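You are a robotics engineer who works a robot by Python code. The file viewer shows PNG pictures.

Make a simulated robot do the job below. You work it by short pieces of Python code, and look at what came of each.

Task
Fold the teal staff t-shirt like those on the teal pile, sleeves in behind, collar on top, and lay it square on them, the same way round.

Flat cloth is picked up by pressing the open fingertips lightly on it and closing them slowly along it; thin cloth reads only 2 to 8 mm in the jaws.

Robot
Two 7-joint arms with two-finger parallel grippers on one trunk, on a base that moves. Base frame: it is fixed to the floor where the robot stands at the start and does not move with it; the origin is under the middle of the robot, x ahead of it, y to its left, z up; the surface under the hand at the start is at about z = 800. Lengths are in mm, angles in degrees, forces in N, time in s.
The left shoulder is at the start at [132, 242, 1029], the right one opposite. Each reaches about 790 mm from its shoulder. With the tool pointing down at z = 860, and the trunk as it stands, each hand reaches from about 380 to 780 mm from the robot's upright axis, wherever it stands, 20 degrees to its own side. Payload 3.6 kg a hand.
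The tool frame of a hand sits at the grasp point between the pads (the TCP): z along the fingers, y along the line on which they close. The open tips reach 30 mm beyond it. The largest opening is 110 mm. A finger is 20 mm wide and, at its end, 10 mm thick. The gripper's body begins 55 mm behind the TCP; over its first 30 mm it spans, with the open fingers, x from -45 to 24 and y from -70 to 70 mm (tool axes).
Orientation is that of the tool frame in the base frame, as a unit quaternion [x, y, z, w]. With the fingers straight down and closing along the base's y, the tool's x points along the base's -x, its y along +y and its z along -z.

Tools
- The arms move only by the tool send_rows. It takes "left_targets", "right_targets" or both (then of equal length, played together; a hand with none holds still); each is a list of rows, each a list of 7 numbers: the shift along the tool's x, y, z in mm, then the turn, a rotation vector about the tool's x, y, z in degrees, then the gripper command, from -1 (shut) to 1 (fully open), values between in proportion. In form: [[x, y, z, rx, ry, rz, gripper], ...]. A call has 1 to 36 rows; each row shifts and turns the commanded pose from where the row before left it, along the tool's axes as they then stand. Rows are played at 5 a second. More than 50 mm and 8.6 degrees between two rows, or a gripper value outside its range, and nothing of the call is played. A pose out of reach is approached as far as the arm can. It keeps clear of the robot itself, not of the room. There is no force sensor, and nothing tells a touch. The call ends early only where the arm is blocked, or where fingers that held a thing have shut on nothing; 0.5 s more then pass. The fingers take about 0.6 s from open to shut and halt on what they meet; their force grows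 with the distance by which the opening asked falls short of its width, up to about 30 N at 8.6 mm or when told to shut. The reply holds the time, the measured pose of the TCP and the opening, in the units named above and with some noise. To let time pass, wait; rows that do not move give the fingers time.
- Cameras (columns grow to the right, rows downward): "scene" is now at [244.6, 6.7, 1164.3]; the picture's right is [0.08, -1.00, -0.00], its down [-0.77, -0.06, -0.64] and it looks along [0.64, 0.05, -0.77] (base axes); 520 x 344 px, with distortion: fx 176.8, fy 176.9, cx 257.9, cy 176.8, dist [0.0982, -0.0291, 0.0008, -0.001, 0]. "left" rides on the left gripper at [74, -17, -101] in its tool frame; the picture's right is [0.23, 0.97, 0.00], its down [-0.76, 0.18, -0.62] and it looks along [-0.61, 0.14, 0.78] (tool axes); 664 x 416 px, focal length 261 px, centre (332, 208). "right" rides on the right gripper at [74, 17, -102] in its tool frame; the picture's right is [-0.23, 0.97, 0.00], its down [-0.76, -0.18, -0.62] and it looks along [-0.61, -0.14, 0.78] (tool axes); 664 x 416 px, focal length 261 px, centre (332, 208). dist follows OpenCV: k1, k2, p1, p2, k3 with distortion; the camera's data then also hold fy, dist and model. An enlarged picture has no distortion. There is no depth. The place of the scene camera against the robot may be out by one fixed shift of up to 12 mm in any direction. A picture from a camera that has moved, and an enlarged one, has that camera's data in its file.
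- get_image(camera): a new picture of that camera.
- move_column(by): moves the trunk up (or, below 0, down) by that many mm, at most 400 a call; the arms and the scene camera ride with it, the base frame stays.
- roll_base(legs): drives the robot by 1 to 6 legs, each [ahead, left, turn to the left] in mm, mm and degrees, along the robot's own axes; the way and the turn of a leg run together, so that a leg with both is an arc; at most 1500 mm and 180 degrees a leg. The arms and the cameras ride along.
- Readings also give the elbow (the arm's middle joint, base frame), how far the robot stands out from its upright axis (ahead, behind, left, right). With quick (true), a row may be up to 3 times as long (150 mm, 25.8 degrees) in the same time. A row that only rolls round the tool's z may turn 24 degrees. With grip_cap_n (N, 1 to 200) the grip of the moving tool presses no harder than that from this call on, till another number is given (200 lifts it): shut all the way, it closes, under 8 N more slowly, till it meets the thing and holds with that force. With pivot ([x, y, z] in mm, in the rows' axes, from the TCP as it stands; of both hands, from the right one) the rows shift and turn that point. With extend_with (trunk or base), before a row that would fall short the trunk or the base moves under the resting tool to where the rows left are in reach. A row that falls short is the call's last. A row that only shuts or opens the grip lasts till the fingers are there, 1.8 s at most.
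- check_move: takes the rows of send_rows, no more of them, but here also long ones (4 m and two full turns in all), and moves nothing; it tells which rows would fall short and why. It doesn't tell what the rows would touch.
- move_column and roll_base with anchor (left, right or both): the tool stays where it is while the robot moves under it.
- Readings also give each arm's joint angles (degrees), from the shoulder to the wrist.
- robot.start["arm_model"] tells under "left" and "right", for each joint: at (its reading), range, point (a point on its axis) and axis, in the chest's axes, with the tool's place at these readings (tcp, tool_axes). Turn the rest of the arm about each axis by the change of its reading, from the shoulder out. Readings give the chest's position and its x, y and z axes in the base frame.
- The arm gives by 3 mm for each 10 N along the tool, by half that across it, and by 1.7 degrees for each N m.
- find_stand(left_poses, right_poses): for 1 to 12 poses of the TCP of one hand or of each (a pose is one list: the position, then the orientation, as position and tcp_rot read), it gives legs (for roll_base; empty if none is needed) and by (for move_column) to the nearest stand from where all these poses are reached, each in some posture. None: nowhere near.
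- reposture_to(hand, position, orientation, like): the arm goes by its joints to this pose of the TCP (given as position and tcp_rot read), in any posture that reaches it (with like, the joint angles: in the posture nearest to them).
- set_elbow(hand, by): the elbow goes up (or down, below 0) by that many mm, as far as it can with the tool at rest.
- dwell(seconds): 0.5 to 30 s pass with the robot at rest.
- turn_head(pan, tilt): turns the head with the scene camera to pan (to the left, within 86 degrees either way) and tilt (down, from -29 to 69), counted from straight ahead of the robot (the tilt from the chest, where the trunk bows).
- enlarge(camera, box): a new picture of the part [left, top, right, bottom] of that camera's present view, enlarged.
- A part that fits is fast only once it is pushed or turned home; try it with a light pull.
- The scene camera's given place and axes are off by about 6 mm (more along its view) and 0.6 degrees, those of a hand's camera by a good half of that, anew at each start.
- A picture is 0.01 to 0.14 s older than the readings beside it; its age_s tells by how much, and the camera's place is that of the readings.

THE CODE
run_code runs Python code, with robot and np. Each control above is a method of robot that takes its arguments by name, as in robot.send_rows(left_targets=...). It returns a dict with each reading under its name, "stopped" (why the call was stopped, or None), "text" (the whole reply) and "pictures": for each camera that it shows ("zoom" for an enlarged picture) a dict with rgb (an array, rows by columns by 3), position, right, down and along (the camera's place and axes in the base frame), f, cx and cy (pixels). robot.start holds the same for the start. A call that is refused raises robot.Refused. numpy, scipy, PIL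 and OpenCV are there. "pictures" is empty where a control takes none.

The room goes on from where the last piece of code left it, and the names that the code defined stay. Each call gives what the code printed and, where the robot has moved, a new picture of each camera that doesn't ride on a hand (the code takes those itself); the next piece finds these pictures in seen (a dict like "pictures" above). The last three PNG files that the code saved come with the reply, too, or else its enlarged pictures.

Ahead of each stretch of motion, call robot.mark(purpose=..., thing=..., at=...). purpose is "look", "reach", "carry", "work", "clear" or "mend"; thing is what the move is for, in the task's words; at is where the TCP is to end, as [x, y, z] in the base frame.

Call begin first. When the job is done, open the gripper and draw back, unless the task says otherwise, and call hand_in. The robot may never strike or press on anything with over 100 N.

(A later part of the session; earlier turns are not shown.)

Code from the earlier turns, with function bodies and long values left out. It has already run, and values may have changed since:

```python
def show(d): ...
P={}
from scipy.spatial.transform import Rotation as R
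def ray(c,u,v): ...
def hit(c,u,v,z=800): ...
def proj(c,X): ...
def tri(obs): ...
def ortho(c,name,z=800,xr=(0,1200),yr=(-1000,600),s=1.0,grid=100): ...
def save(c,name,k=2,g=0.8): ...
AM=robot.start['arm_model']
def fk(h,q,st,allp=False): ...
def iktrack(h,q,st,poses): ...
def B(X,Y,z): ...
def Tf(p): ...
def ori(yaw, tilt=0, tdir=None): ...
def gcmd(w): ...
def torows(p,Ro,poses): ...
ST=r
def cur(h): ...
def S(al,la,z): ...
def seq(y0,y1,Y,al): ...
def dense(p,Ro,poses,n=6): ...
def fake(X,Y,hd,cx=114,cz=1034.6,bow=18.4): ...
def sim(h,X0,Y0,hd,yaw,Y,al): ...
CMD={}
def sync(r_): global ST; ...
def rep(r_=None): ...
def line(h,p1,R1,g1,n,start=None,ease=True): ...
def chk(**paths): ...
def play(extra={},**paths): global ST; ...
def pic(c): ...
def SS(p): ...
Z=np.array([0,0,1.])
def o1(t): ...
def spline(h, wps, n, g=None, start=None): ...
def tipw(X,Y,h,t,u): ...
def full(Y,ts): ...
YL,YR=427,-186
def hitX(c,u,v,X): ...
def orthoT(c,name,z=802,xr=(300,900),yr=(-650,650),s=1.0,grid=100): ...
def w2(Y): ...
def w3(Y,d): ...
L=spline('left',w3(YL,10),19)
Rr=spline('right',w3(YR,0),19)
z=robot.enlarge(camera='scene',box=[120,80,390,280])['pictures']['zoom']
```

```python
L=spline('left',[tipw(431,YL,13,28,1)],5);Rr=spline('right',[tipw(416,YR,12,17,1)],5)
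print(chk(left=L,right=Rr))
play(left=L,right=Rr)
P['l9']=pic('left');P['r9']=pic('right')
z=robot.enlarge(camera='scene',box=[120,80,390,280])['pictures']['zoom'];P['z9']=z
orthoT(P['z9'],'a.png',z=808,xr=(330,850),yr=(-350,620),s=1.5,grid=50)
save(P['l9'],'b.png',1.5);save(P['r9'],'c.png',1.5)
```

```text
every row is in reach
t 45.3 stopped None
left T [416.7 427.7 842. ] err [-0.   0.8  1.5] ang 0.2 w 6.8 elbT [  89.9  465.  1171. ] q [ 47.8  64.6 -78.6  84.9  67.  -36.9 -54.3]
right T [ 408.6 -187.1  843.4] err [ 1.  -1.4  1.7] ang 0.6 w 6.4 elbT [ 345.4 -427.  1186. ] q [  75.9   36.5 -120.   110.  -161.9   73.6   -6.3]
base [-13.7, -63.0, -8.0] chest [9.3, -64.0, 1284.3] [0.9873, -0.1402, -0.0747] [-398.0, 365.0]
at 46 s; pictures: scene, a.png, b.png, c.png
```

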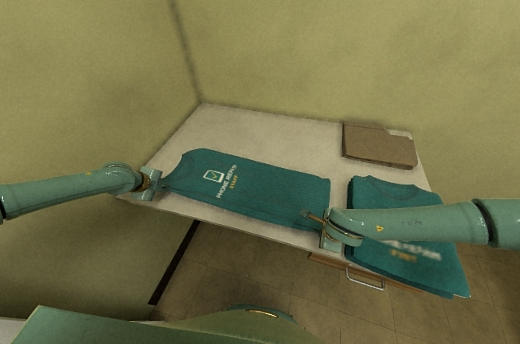

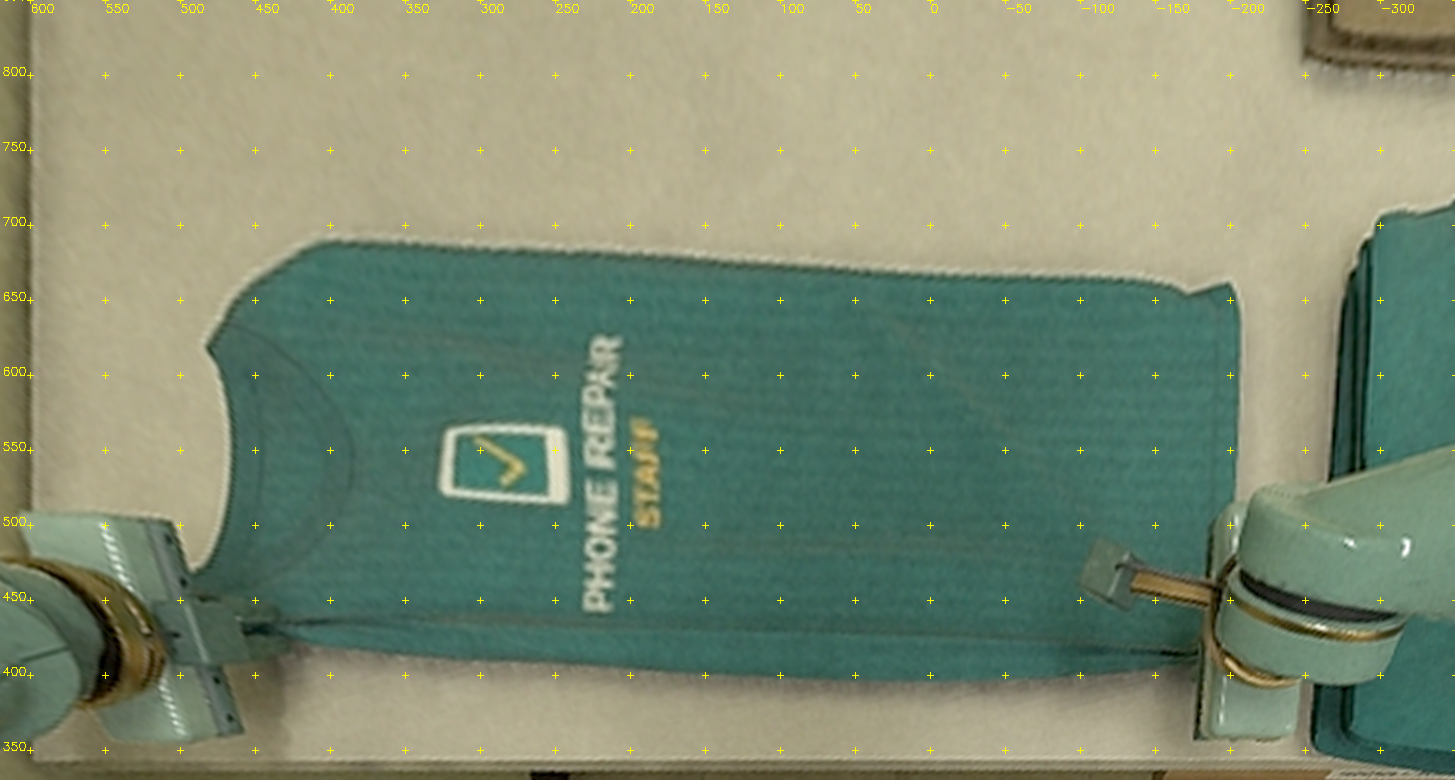

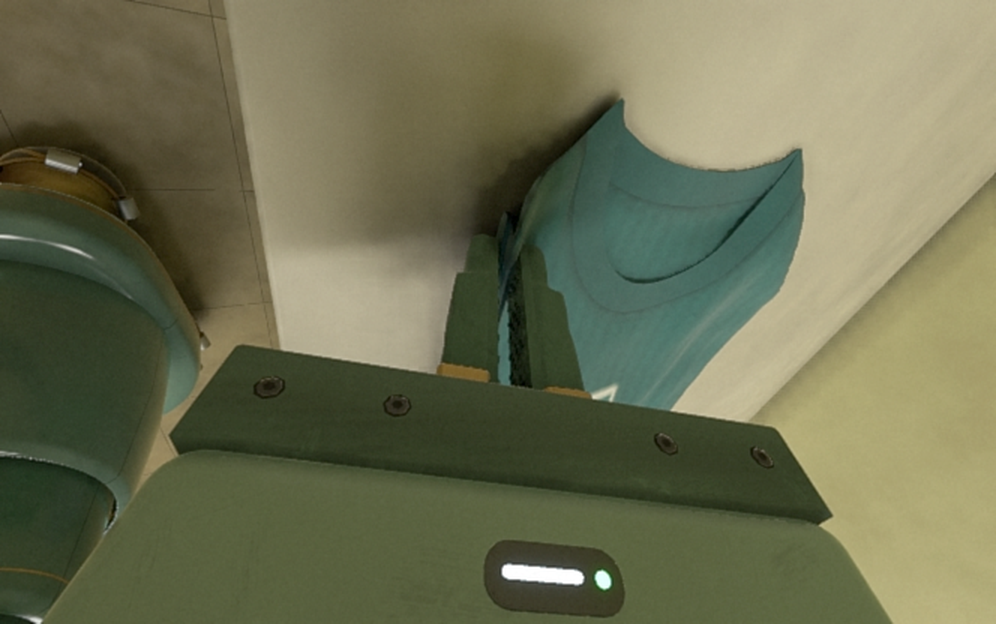

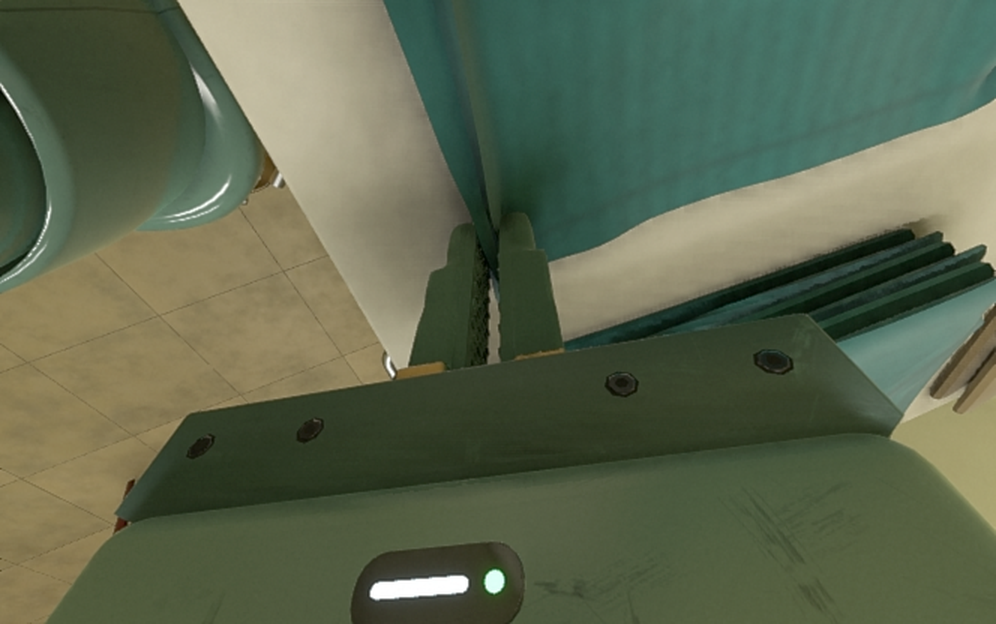

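```python
robot.mark(purpose='clear',thing='teal staff t-shirt',at=[float(x) for x in B(420,380,950)])
def rel(h,end,Rend):
    p,Ro=CMD[h];zt=Ro.apply([0,0,1])
    a=[(p-2*zt,Ro,gcmd(22)),(p-6*zt,Ro,gcmd(34)),(p-16*zt,Ro,gcmd(38)),(p-36*zt,Ro,gcmd(40))]
    return a+line(h,end,Rend,gcmd(80),7,start=a[-1])
L=rel('left',B(410,380,960),ori(-85));Rr=rel('right',B(440,-170,960),ori(-85))
print(chk(left=L,right=Rr))
play(left=L,right=Rr)
z=robot.enlarge(camera='scene',box=[120,80,390,280])['pictures']['zoom'];P['z10']=z;save(z,'c.png',2.2,0.7)
orthoT(P['z10'],'a.png',z=808,xr=(330,850),yr=(-350,620),s=1.5,grid=50)
P['l10']=pic('left');P['r10']=pic('right');save(P['l10'],'b.png',1.5)
for u,v in[(272,322),(197,353),(323,370)]: print('chair leg',Tf(hit(P['r6'],u/1.5,v/1.5,0)))
for u,v in[(312,307),(243,330),(357,360)]: print('chair leg',Tf(hit(P['r5'],u/1.5,v/1.5,0)))
```

```text
every row is in reach
t 48.4 stopped None
left T [410.3 380.6 961.9] err [0.4 0.5 1.9] ang 0.2 w 79.6 elbT [ 138.7  461.3 1211. ] q [ 68.5  60.8 -78.1  91.  106.  -95.4 -18.1]
right T [ 440.6 -171.1  961.5] err [ 0.3 -1.2  1.5] ang 0.2 w 80.3 elbT [ 363.9 -422.9 1274.2] q [  94.9   36.4 -115.6  106.9 -119.3   77.5  -52.8]
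base [-13.7, -63.0, -8.0] chest [9.2, -64.0, 1284.3] [0.9873, -0.1401, -0.0746] [-398.0, 365.0]
chair leg [-366.5 -906.9   -0. ]
chair leg [-692.6 -930.3    0. ]
chair leg [ -314.9 -1225.9     0. ]
chair leg [-360.1 -903.4    0. ]
chair leg [-690.8 -932.5    0. ]
chair leg [ -318.3 -1235.6     0. ]
at 48 s; pictures: scene, c.png, a.png, b.png
```

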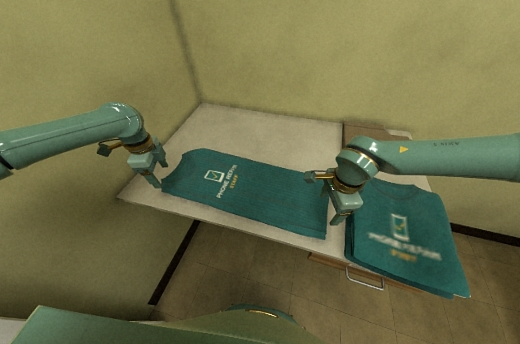

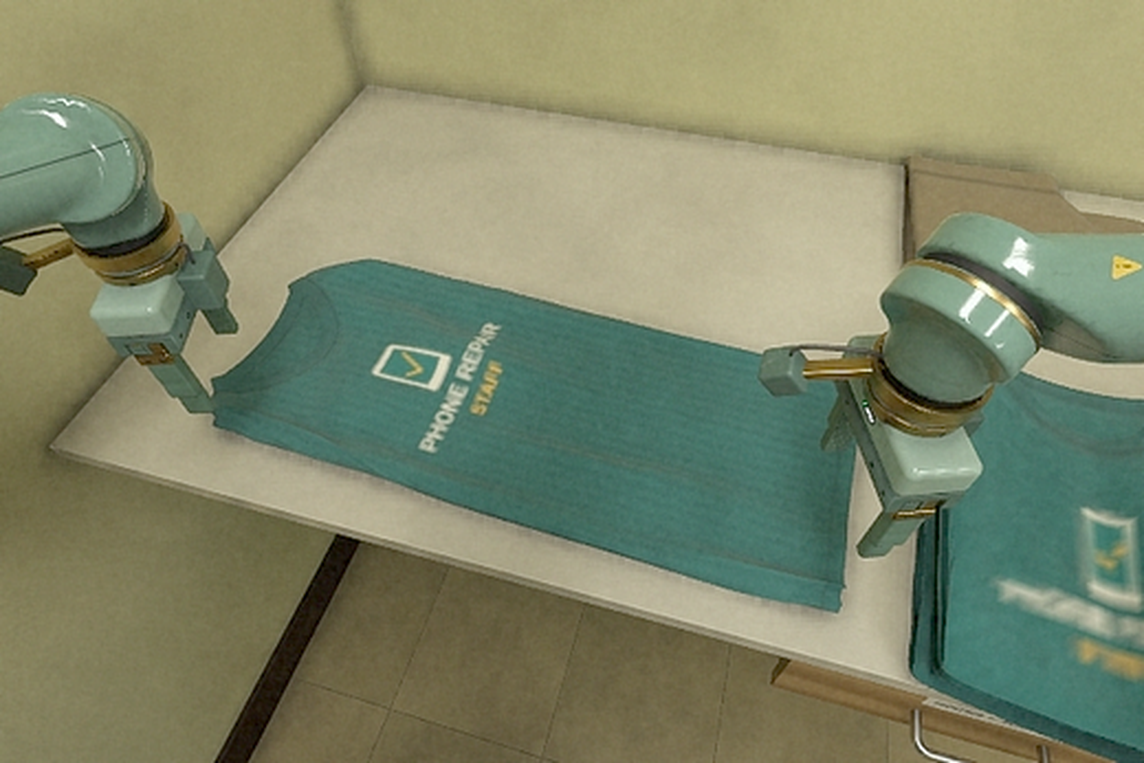

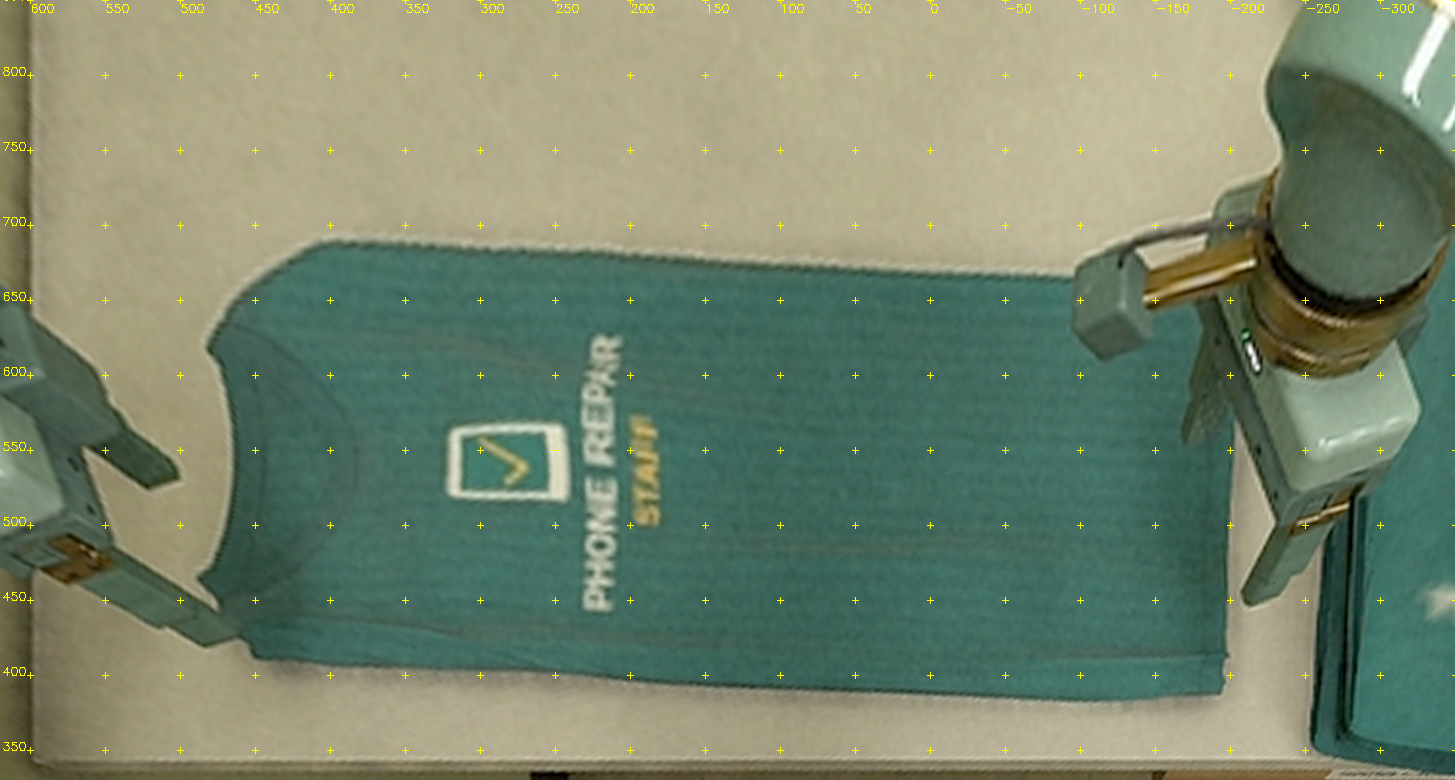

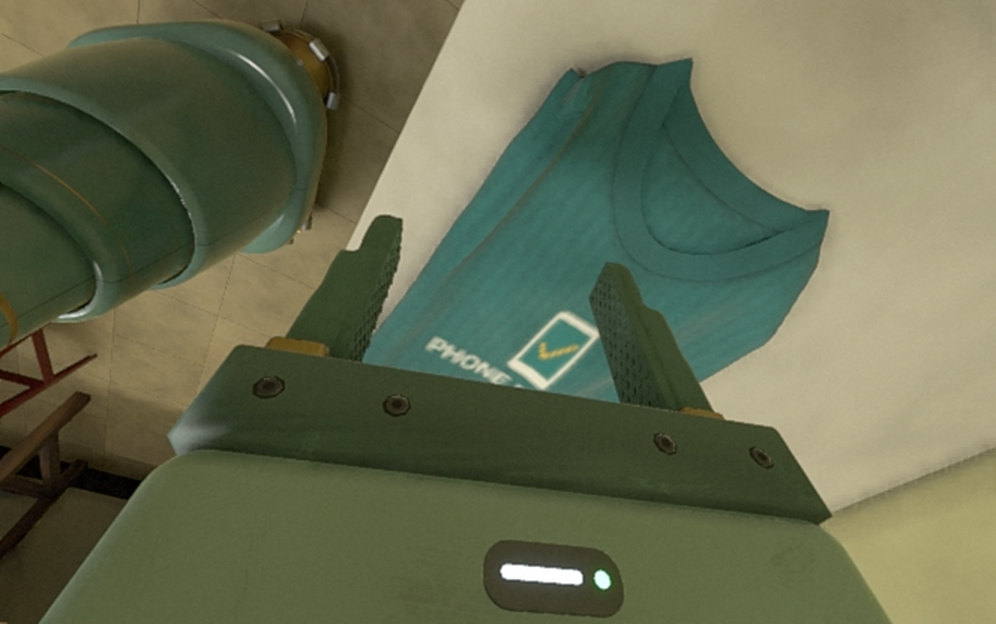

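```python
z=robot.enlarge(camera='left',box=[440,100,600,260])['pictures']['zoom'];save(z,'a.png',1.5,0.6)
orthoT(P['l10'],'b.png',z=808,xr=(330,750),yr=(150,550),s=2.5,grid=50)
z=robot.enlarge(camera='scene',box=[155,135,235,200])['pictures']['zoom'];save(z,'c.png',2,0.6)
# column radius: distance of silhouette rays from the upright axis
def axd(c,u,v):
    d=ray(c,u,v);o=np.array(c['position'])-np.array([-13.7,-63,0]);t=-(o[:2]@d[:2])/(d[:2]@d[:2]);p=o+t*d;return round(np.linalg.norm(p[:2])),round(p[2])
for u,v in[(100,195),(130,290),(165,285),(230,275),(265,250),(310,210)]: print('l5',axd(P['l5'],u/1.5,v/1.5))
for u,v in[(135,148),(175,152),(230,148),(270,140),(110,145)]: print('r6',axd(P['r6'],u/1.5,v/1.5))
```

```text
l5 (167, 623)
l5 (31, 743)
l5 (2, 692)
l5 (77, 582)
l5 (104, 447)
l5 (141, 174)
r6 (95, 730)
r6 (123, 656)
r6 (164, 495)
r6 (202, 316)
r6 (80, 770)
at 48 s; pictures: a.png, b.png, c.png
```

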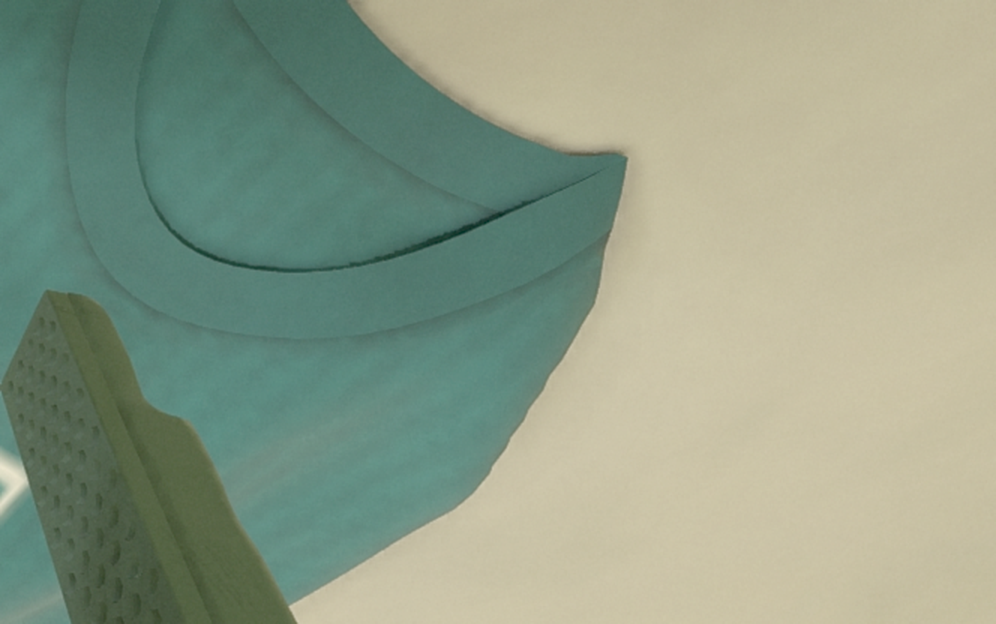

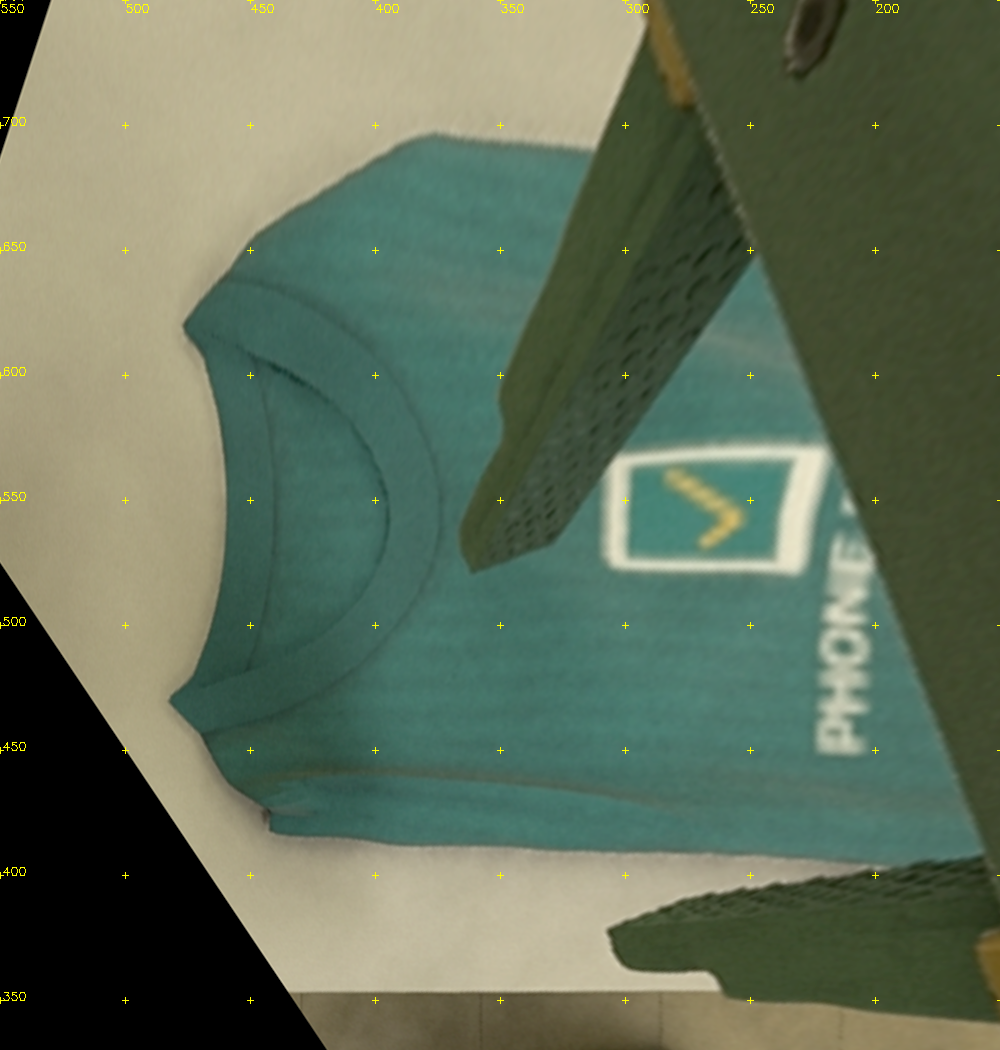

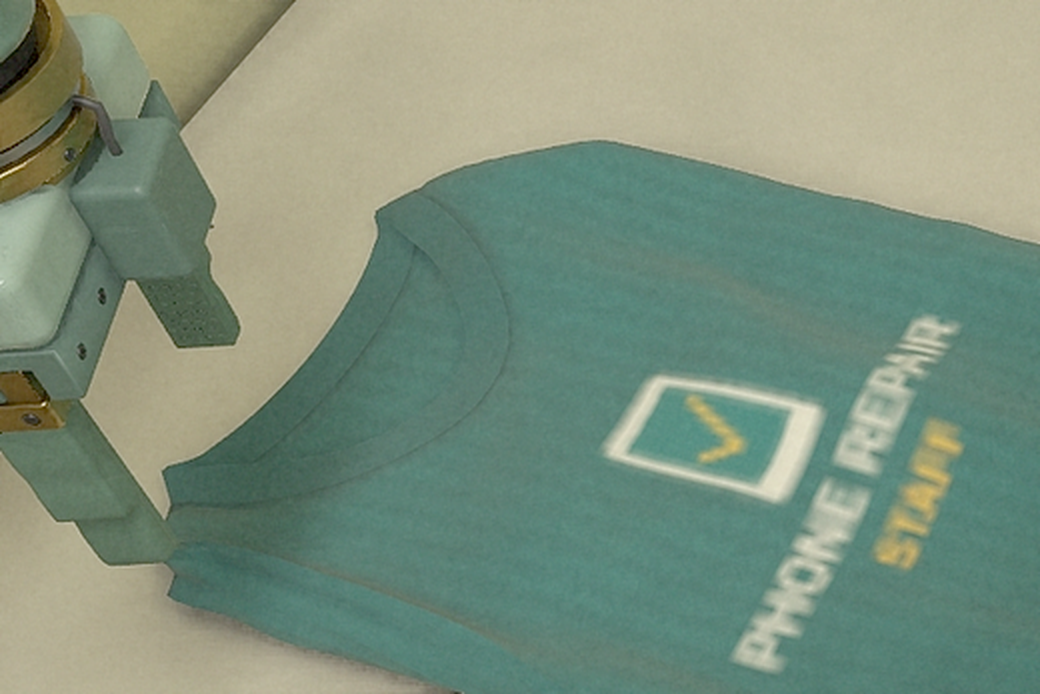

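```python
zs=z;l10=P['l10']
def from_ortho(c,px,py,z,xr,yr,s):
    X=xr[1]-py/s;Y=yr[1]-px/s;return proj(c,B(X,Y,z))
pairs={'logoTLnear':((604,452),(606,566)),'logoTfar':((655,375),(604,454)),'logoBfar':((826,403),(828,447)),'logoBnear':((783,503),(806,574)),'neckfar':((374,215),(183,326)),'necknear':((162,469),(169,701)),'shnear':((168,597),(271,832)),'P':((757,672),(840,754)),'corner':((600,140),(433,133))}
for n,(a,b) in pairs.items():
    uv=from_ortho(l10,*b,808,(330,750),(150,550),2.5)
    X,e=tri([(zs,a[0]/2,a[1]/2),(l10,*uv)]);print(n,Tf(X),e)
print(Tf(l10['position']),Tf(zs['position']))
save(P['r10'],'a.png',1.5,0.6)
z=robot.enlarge(camera='scene',box=[170,165,270,235])['pictures']['zoom'];save(z,'c.png',2,0.6)
```

```text
logoTLnear [514.9 314.  819.3] [1.6, 1.6]
logoTfar [559.3 313.5 816.9] [1.7, 1.7]
logoBfar [556.3 234.9 826.1] [0.4, 0.4]
logoBnear [512.7 236.2 817.1] [2.0, 2.0]
neckfar [611.2 475.6 815.2] [1.0, 1.0]
necknear [463.1 481.7 816. ] [3.1, 3.1]
shnear [411.6 443.  815.4] [4.3, 4.3]
P [444.  217.6 810. ] [3.7, 3.7]
corner [661.4 384.2 836.3] [0.6, 0.6]
[ 368.7  443.2 1063.6] [ 126.8  -33.3 1418.7]
at 48 s; pictures: a.png, c.png
```

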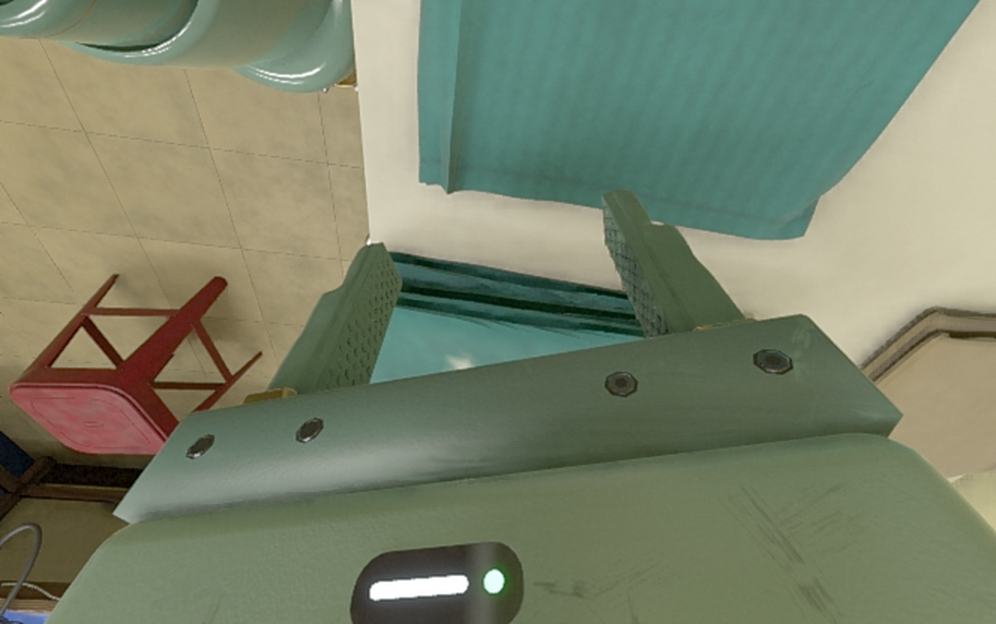

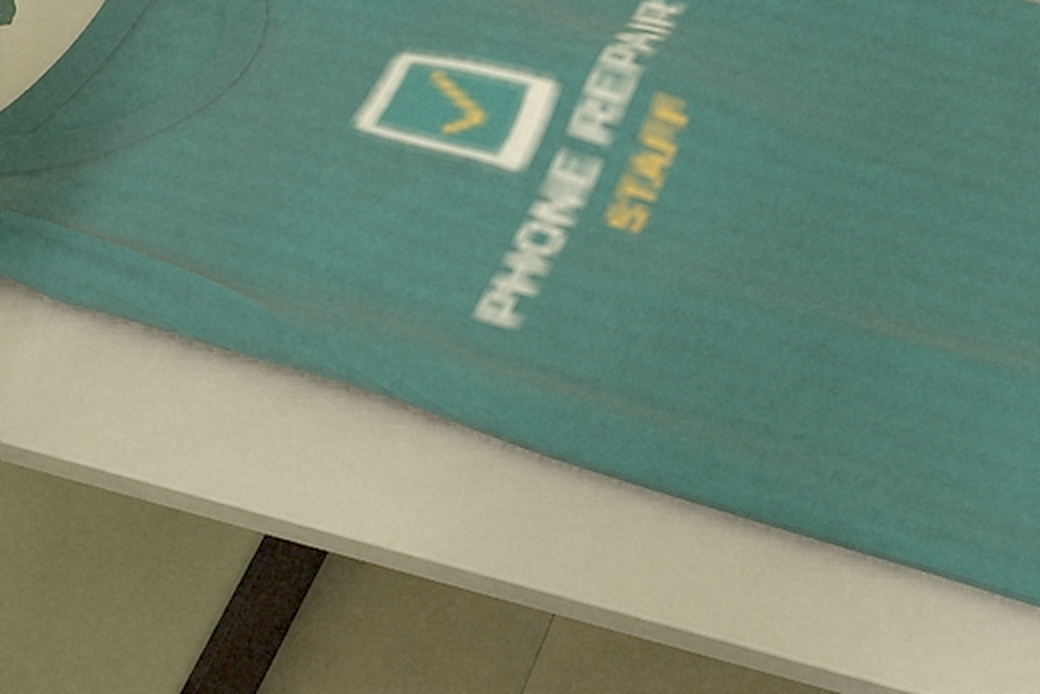

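```python
def fakeH(X,Y,hT): return fake(X,Y,hT-15.8,23,1284.3,4.3)
ywg=-18.5
def pairposes(cX,cY,z,ang,half=114,tilt=0):
    # ang: table-frame heading of the collar direction
    a=np.radians(ang);rgt=np.array([np.sin(a),-np.cos(a)])
    Ro=ori(ang-15.8-90,tilt,ang-15.8);off=Ro.apply([0,0,30])
    return {h:(B(cX+s*half*rgt[0],cY+s*half*rgt[1],z)-off,Ro) for h,s in(('left',-1),('right',1))}
for X0,Y0,hT in[(90,40,30),(90,0,35),(100,60,25)]:
    st=fakeH(X0,Y0,hT);print(X0,Y0,hT)
    a=np.radians(hT)
    W=[pairposes(538,124,900,87.3),pairposes(538,124,808,87.3),pairposes(542,230,1000,87.3),pairposes(540,240,1200,87.3),pairposes(X0+500*np.cos(a),Y0+500*np.sin(a),1240,hT)]
    for h in('left','right'):
        q=ST[h+'_joint angles'];p,Ro=fk(h,q,st)
        o=iktrack(h,q,st,dense(p,Ro,[(*w[h],0) for w in W],5))[4::5]
        lo,hi=np.array(AM[h]['range']).T
        print(h,' | '.join(f"e{e:.0f} m{np.minimum(q-lo,hi-q).min():.0f}(j{np.minimum(q-lo,hi-q).argmin()+1}) {Tf(pts[3]).round()}" for q,e,pts in o))
        st2=fakeH(50,-408,-2);q=o[-1][0];p,Ro=fk(h,q,st2)
        W2=[pairposes(730,-420,1215,-2,tilt=30),pairposes(550,-414,1020,-2,tilt=25),pairposes(365,-408,862,-2,tilt=15)]
        o=iktrack(h,q,st2,dense(p,Ro,[(*w[h],0) for w in W2],5))[4::5]
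        print('   ',' | '.join(f"e{e:.0f} m{np.minimum(q-lo,hi-q).min():.0f}(j{np.minimum(q-lo,hi-q).argmin()+1}) {q.round()}" for q,e,pts in o))
```

```text
90 40 30
left e0 m20(j2) [ 273.  374. 1157.] | e0 m18(j2) [ 252.  349. 1106.] | e0 m37(j2) [ 247.  461. 1226.] | e0 m16(j5) [ 238.  460. 1372.] | e0 m7(j5) [ 223.  489. 1338.]
    e0 m25(j2) [  84.    2.  -32.   58.   70. -125.  -20.] | e0 m18(j6) [  42.   14.  -36.  111.   79. -146.   11.] | e0 m17(j4) [  12.   26.  -48.  127.   57. -128.   11.]
right e0 m29(j3) [ 558. -119. 1257.] | e0 m29(j3) [ 542.  -92. 1194.] | e0 m32(j3) [ 536.  -28. 1296.] | e0 m23(j7) [ 505.  -13. 1399.] | e0 m36(j3) [ 510.  -89. 1443.]
    e0 m33(j2) [ 116.   10. -110.   55. -107.   81.  -68.] | e0 m28(j3) [ 109.   25. -119.  109. -133.   73.  -19.] | e0 m4(j5) [  88.   21. -131.  125. -160.   79.    9.]
90 0 35
left e0 m21(j2) [ 242.  352. 1158.] | e0 m18(j2) [ 225.  324. 1108.] | e0 m36(j2) [ 214.  430. 1225.] | e0 m16(j5) [ 207.  427. 1368.] | e0 m8(j5) [ 182.  459. 1341.]
    e0 m27(j2) [  85.    4.  -37.   58.   73. -123.  -19.] | e0 m24(j6) [  46.   20.  -43.  111.   81. -140.   13.] | e0 m17(j4) [  18.   29.  -55.  127.   60. -126.   16.]
right e0 m29(j3) [ 571. -124. 1257.] | e0 m30(j3) [ 554.  -98. 1193.] | e0 m32(j3) [ 542.  -31. 1293.] | e0 m23(j7) [ 510.  -15. 1394.] | e0 m36(j3) [ 520.  -92. 1442.]
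    e0 m33(j2) [ 116.   10. -110.   55. -107.   81.  -68.] | e0 m28(j3) [ 108.   26. -119.  109. -133.   74.  -19.] | e0 m4(j5) [  88.   21. -131.  125. -160.   80.    9.]
100 60 25
left e0 m23(j2) [ 306.  391. 1156.] | e0 m21(j2) [ 282.  370. 1103.] | e0 m36(j4) [ 281.  484. 1228.] | e0 m15(j5) [ 269.  485. 1376.] | e0 m6(j5) [ 273.  495. 1336.]
    e0 m24(j2) [  83.    1.  -29.   58.   67. -126.  -21.] | e0 m13(j6) [  39.   10.  -31.  111.   76. -151.    8.] | e0 m17(j4) [   9.   22.  -44.  127.   55. -130.    7.]
right e0 m29(j3) [ 552. -117. 1256.] | e0 m29(j3) [ 536.  -90. 1192.] | e0 m31(j2) [ 531.  -25. 1296.] | e0 m21(j7) [ 500.  -10. 1399.] | e0 m36(j3) [ 507. -105. 1443.]
    e0 m33(j2) [ 116.   10. -110.   55. -107.   81.  -68.] | e0 m28(j3) [ 109.   25. -119.  109. -133.   73.  -19.] | e0 m4(j5) [  88.   21. -131.  125. -160.   79.    9.]
at 48 s; pictures: none, as the robot has not moved
```

```python
def basepose(st=None):
    x,y,hd=(st or ST)['robot x, y, heading'];return np.array([x,y,0]),R.from_euler('z',hd,degrees=True),hd
def leg_to(X,Y,hT):
    p,Rz,hd=basepose();turn=hT-15.8-hd;d=Rz.inv().apply(B(X,Y,0)-p)
    d=R.from_euler('z',-turn/2,degrees=True).apply(d);t=np.radians(turn)/2
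    if abs(t)>1e-3: d=d*t/np.sin(t)
    return [float(d[0]),float(d[1]),float(turn)]
W=pairposes(538,124,900,87.3)
p0,Rz0,_=basepose();p1=B(90,0,0);Rz1=R.from_euler('z',35-15.8,degrees=True)
D=Rz0*Rz1.inv()
pre={h:(p0+D.apply(W[h][0]-p1),D*W[h][1]) for h in W}
print({h:Tf(pre[h][0]) for h in pre})
robot.mark(purpose='reach',thing='teal staff t-shirt, both edges at half length',at=[float(x) for x in B(652,118,838)])
L=line('left',*pre['left'],gcmd(80),14);Rr=line('right',*pre['right'],gcmd(80),14)
print(chk(left=L,right=Rr),leg_to(90,0,35))
print(min(np.linalg.norm(a[0]-b[0]) for a,b in zip(L,Rr)))
```

```text
{'left': array([ 360.3, -102. ,  930. ]), 'right': array([ 557.9, -215.7,  930. ])}
every row is in reach [104.55641960566084, 28.79314664891626, 27.2]
228.00000000000006
at 48 s; pictures: scene
```

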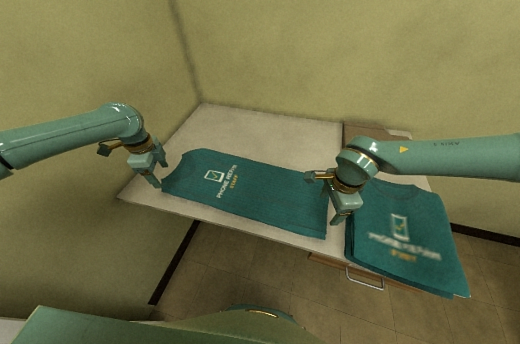

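```python
L=line('left',*W['left'],gcmd(80),11);Rr=line('right',*pre['right'],gcmd(80),11)
print(chk(left=L,right=Rr))
play(left=L,right=Rr)
robot.turn_head(pan=-8,tilt=56)
r=robot.roll_base(legs=[leg_to(90,0,35)],anchor='left');sync(r);rep();print(r['text'][-300:]);print(Tf(basepose()[0]))
P['l11']=pic('left');P['r11']=pic('right');P['s11']=pic('scene')
orthoT(P['l11'],'a.png',z=809,xr=(330,750),yr=(-230,520),s=1.6,grid=50)
orthoT(P['r11'],'b.png',z=809,xr=(330,750),yr=(-230,520),s=1.6,grid=50)
orthoT(P['s11'],'c.png',z=809,xr=(330,750),yr=(-230,520),s=1.6,grid=50)
```

```text
every row is in reach
t 51.0 stopped None
left T [423.4 130.  930.9] err [-0.5  0.8  0.9] ang 0.5 w 79.6 elbT [ 253.7  355.5 1181.9] q [ 73.2  31.6 -91.3  95.9 100.1 -96.1  84.8]
right T [ 558.6 -217.2  932.5] err [ 0.3 -1.7  2.5] ang 0.3 w 80.3 elbT [ 374.  -396.2 1258. ] q [  91.8   31.  -117.8   75.  -104.2   72.  -119.2]
base [-13.7, -63.0, -8.0] chest [9.1, -64.3, 1284.7] [0.9873, -0.1401, -0.0744] [-398.0, 365.0]
t 56.8 stopped None
left T [421.  129.6 931.5] err [0. 0. 0.] ang 0.0 w 79.6 elbT [ 243.3  352.6 1165.9] q [  72.6   -3.   -96.9   86.3  100.  -100.8   85.5]
right T [651.4 119.9 932.3] err [0. 0. 0.] ang 0.0 w 80.3 elbT [ 569.2 -123.9 1258. ] q [  91.8   31.  -117.8   74.9 -104.2   72.  -119.1]
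base [81.2, -19.7, 19.2] chest [105.5, -13.6, 1284.7] [0.9415, 0.3288, -0.0741] [-398.0, 365.0]
74.2, 1258.0]
trunk travel left (down, up): [-398.0, 365.0]
robot x, y, heading: [81.2, -19.7, 19.2]
stands out: [580.0, 320.0, 300.0, 460.0]
chest position: [105.5, -13.6, 1284.7]
chest axes: [[0.9415, 0.3288, -0.0741], [-0.3297, 0.9441, 0.0001], [0.07, 0.0243, 0.9972]]
head pan, tilt: [-8.1, 56.1]
[83.5  3.2  0. ]
at 57 s; pictures: scene, a.png, b.png, c.png
```

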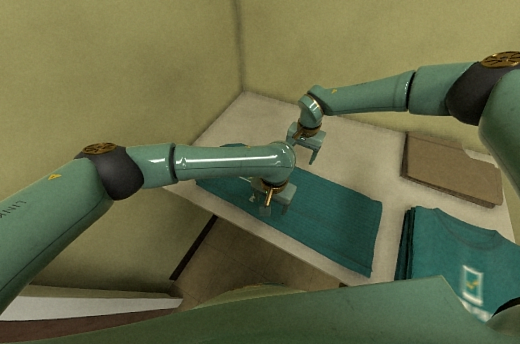

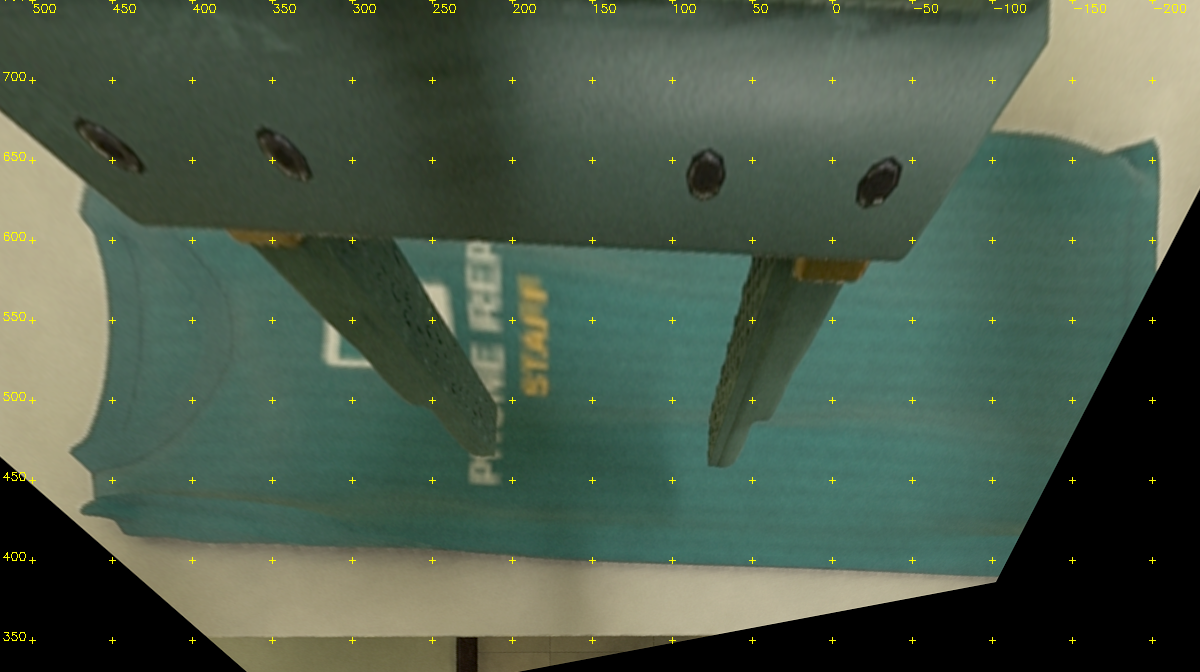

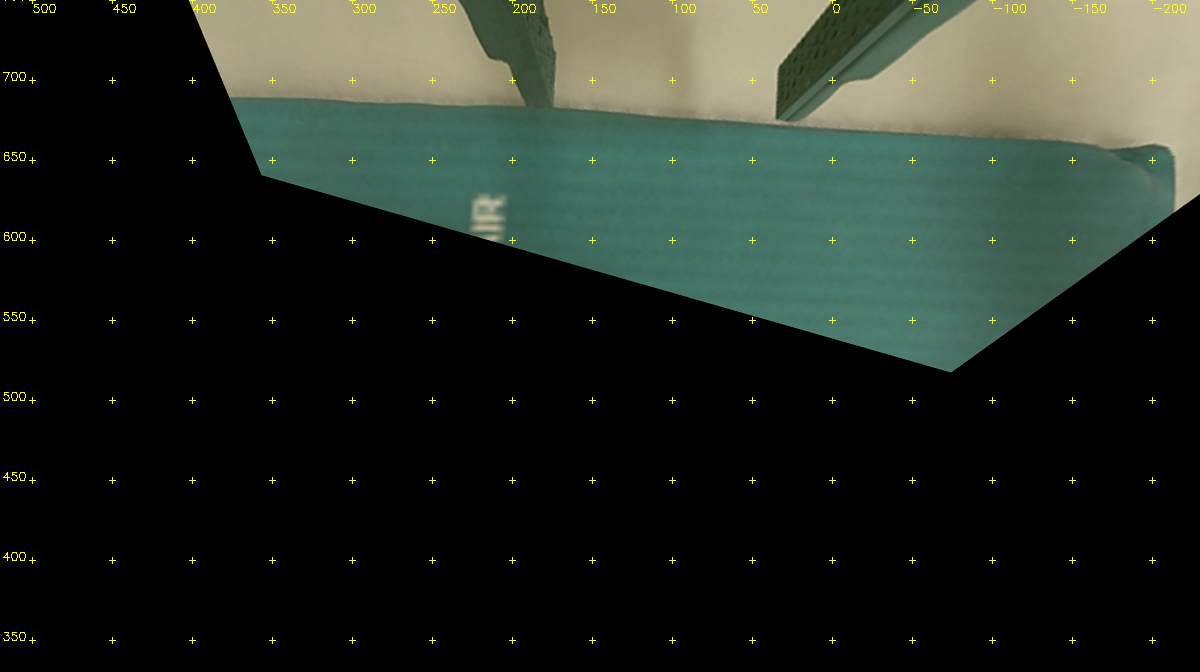

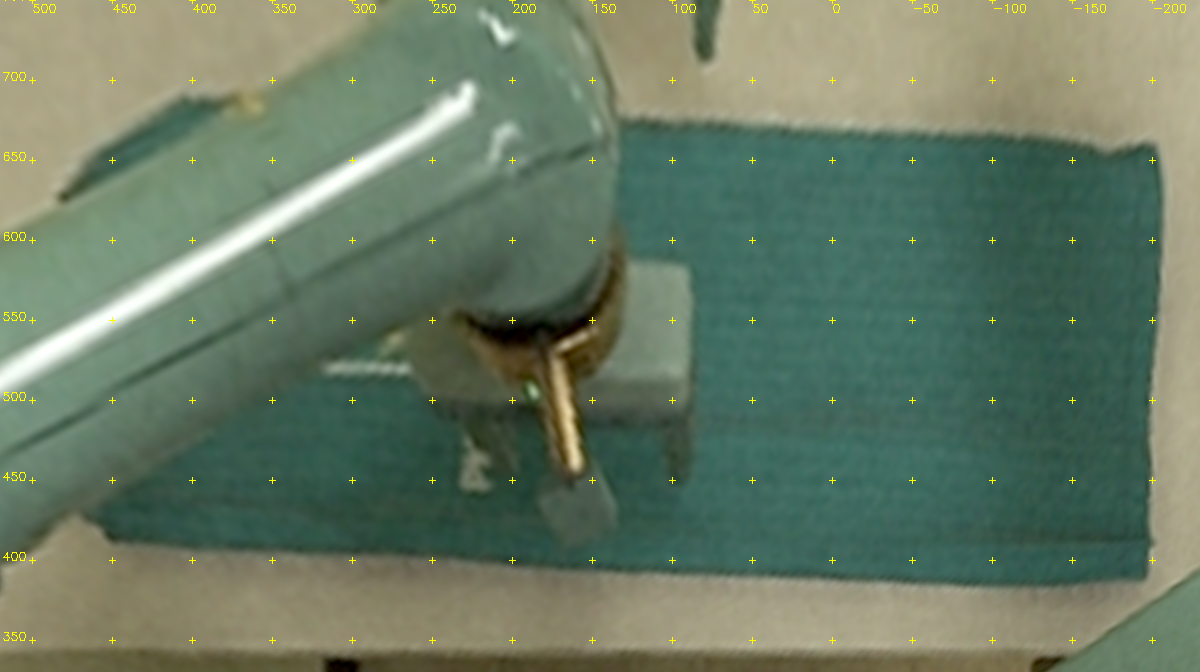

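```python
pl,pr=B(421,127,0),B(654,114,0);Rg=ori(-18.5);g80=gcmd(80)
play(left=line('left',pl+834*Z,Rg,g80,8),right=line('right',pr+834*Z,Rg,g80,8))
P['l12']=pic('left');P['r12']=pic('right')
save(P['l12'],'a.png',1.5);save(P['r12'],'b.png',1.5)
```

```text
t 58.9 stopped None
left T [420.8 126.7 836.4] err [-0.3 -0.3  2.4] ang 0.2 w 79.6 elbT [ 226.9  322.  1113. ] q [  61.4   -5.9 -100.1   72.5   86.6  -90.1   74.4]
right T [653.7 114.6 837.1] err [-0.1  0.7  3.1] ang 0.2 w 80.3 elbT [ 550.8  -99.7 1192.9] q [  78.8   25.1 -116.6   59.5 -102.9   63.6 -122.9]
base [81.1, -19.7, 19.1] chest [104.7, -13.4, 1285.1] [0.9416, 0.3287, -0.0735] [-398.0, 365.0]
at 59 s; pictures: scene, a.png, b.png
```

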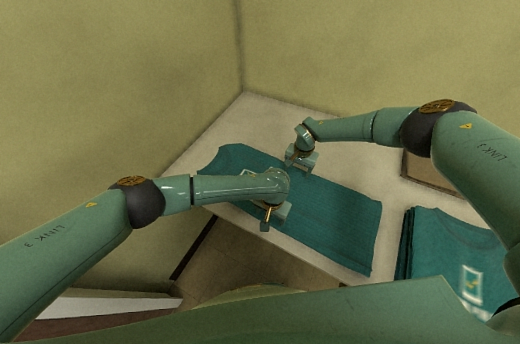

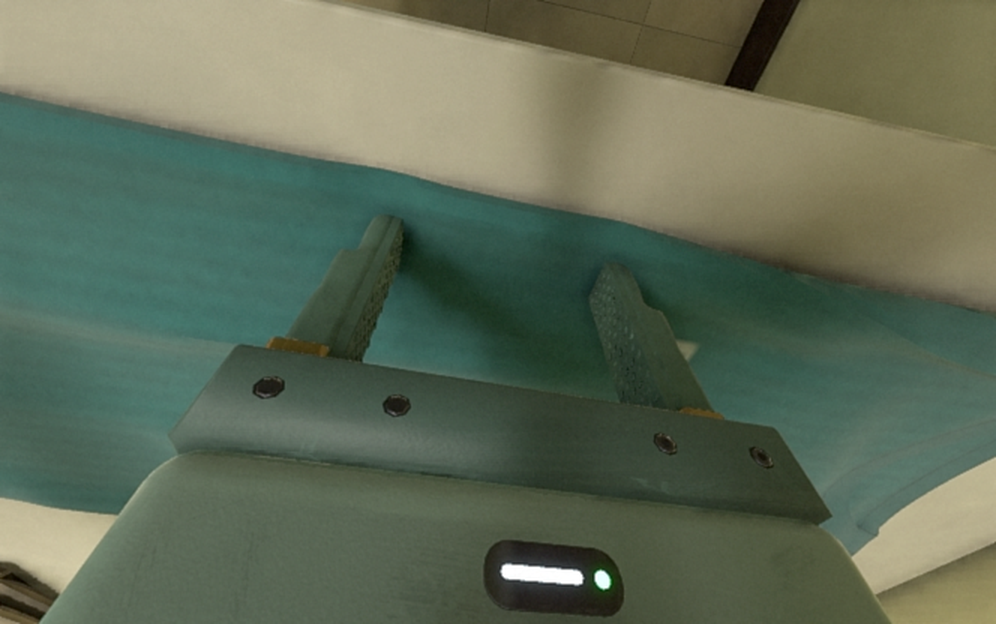

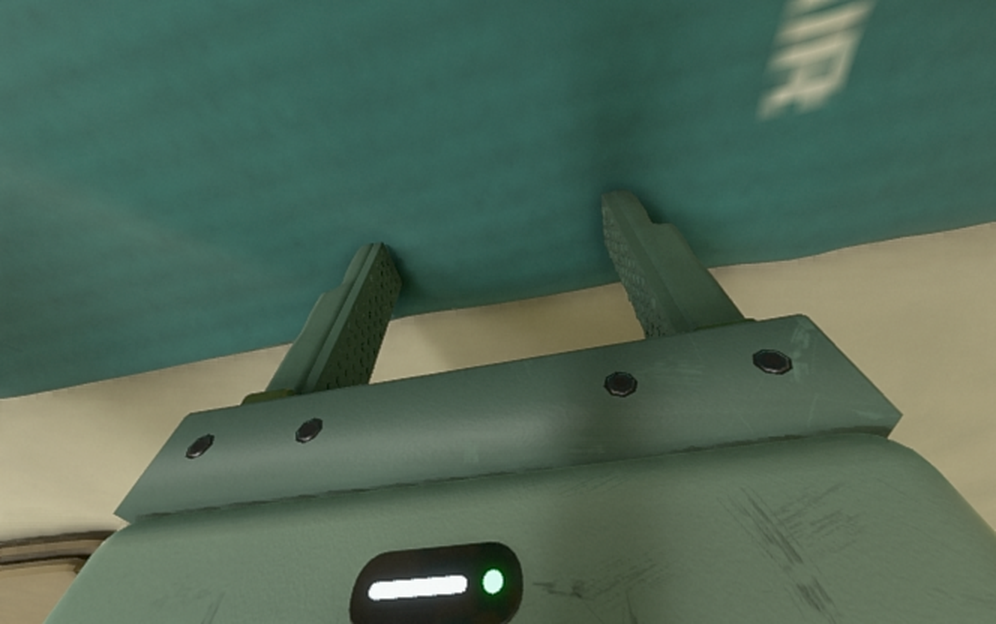

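```python
ws=list(np.linspace(76,18,15))+[0,0]
def clos(p,z1): return [(p+(834+(z1-834)*min(1,(i+1)/3)-0.03*i)*Z,Rg,gcmd(w)) for i,w in enumerate(ws)]
play(left=clos(pl,833),right=clos(pr,833.5))
P['l13']=pic('left');P['r13']=pic('right')
save(P['l13'],'a.png',1.5);save(P['r13'],'b.png',1.5)
z=robot.enlarge(camera='scene',box=[180,120,400,290])['pictures']['zoom'];save(z,'c.png',2,0.6)
```

```text
t 66.1 stopped None
left T [420.3 126.5 836.5] err [-0.8 -0.3  4. ] ang 0.4 w 8.1 elbT [ 225.4  323.7 1112.1] q [  61.4   -5.5 -100.1   73.2   85.9  -89.7   74.2]
right T [653.5 114.9 837.1] err [-0.2  1.   4.1] ang 0.2 w 7.0 elbT [ 550.7  -98.7 1192.1] q [  78.7   24.9 -116.5   59.  -102.6   64.  -123.8]
base [81.1, -19.7, 19.1] chest [104.1, -13.4, 1284.7] [0.9416, 0.3287, -0.0732] [-398.0, 365.0]
at 66 s; pictures: scene, a.png, b.png, c.png
```

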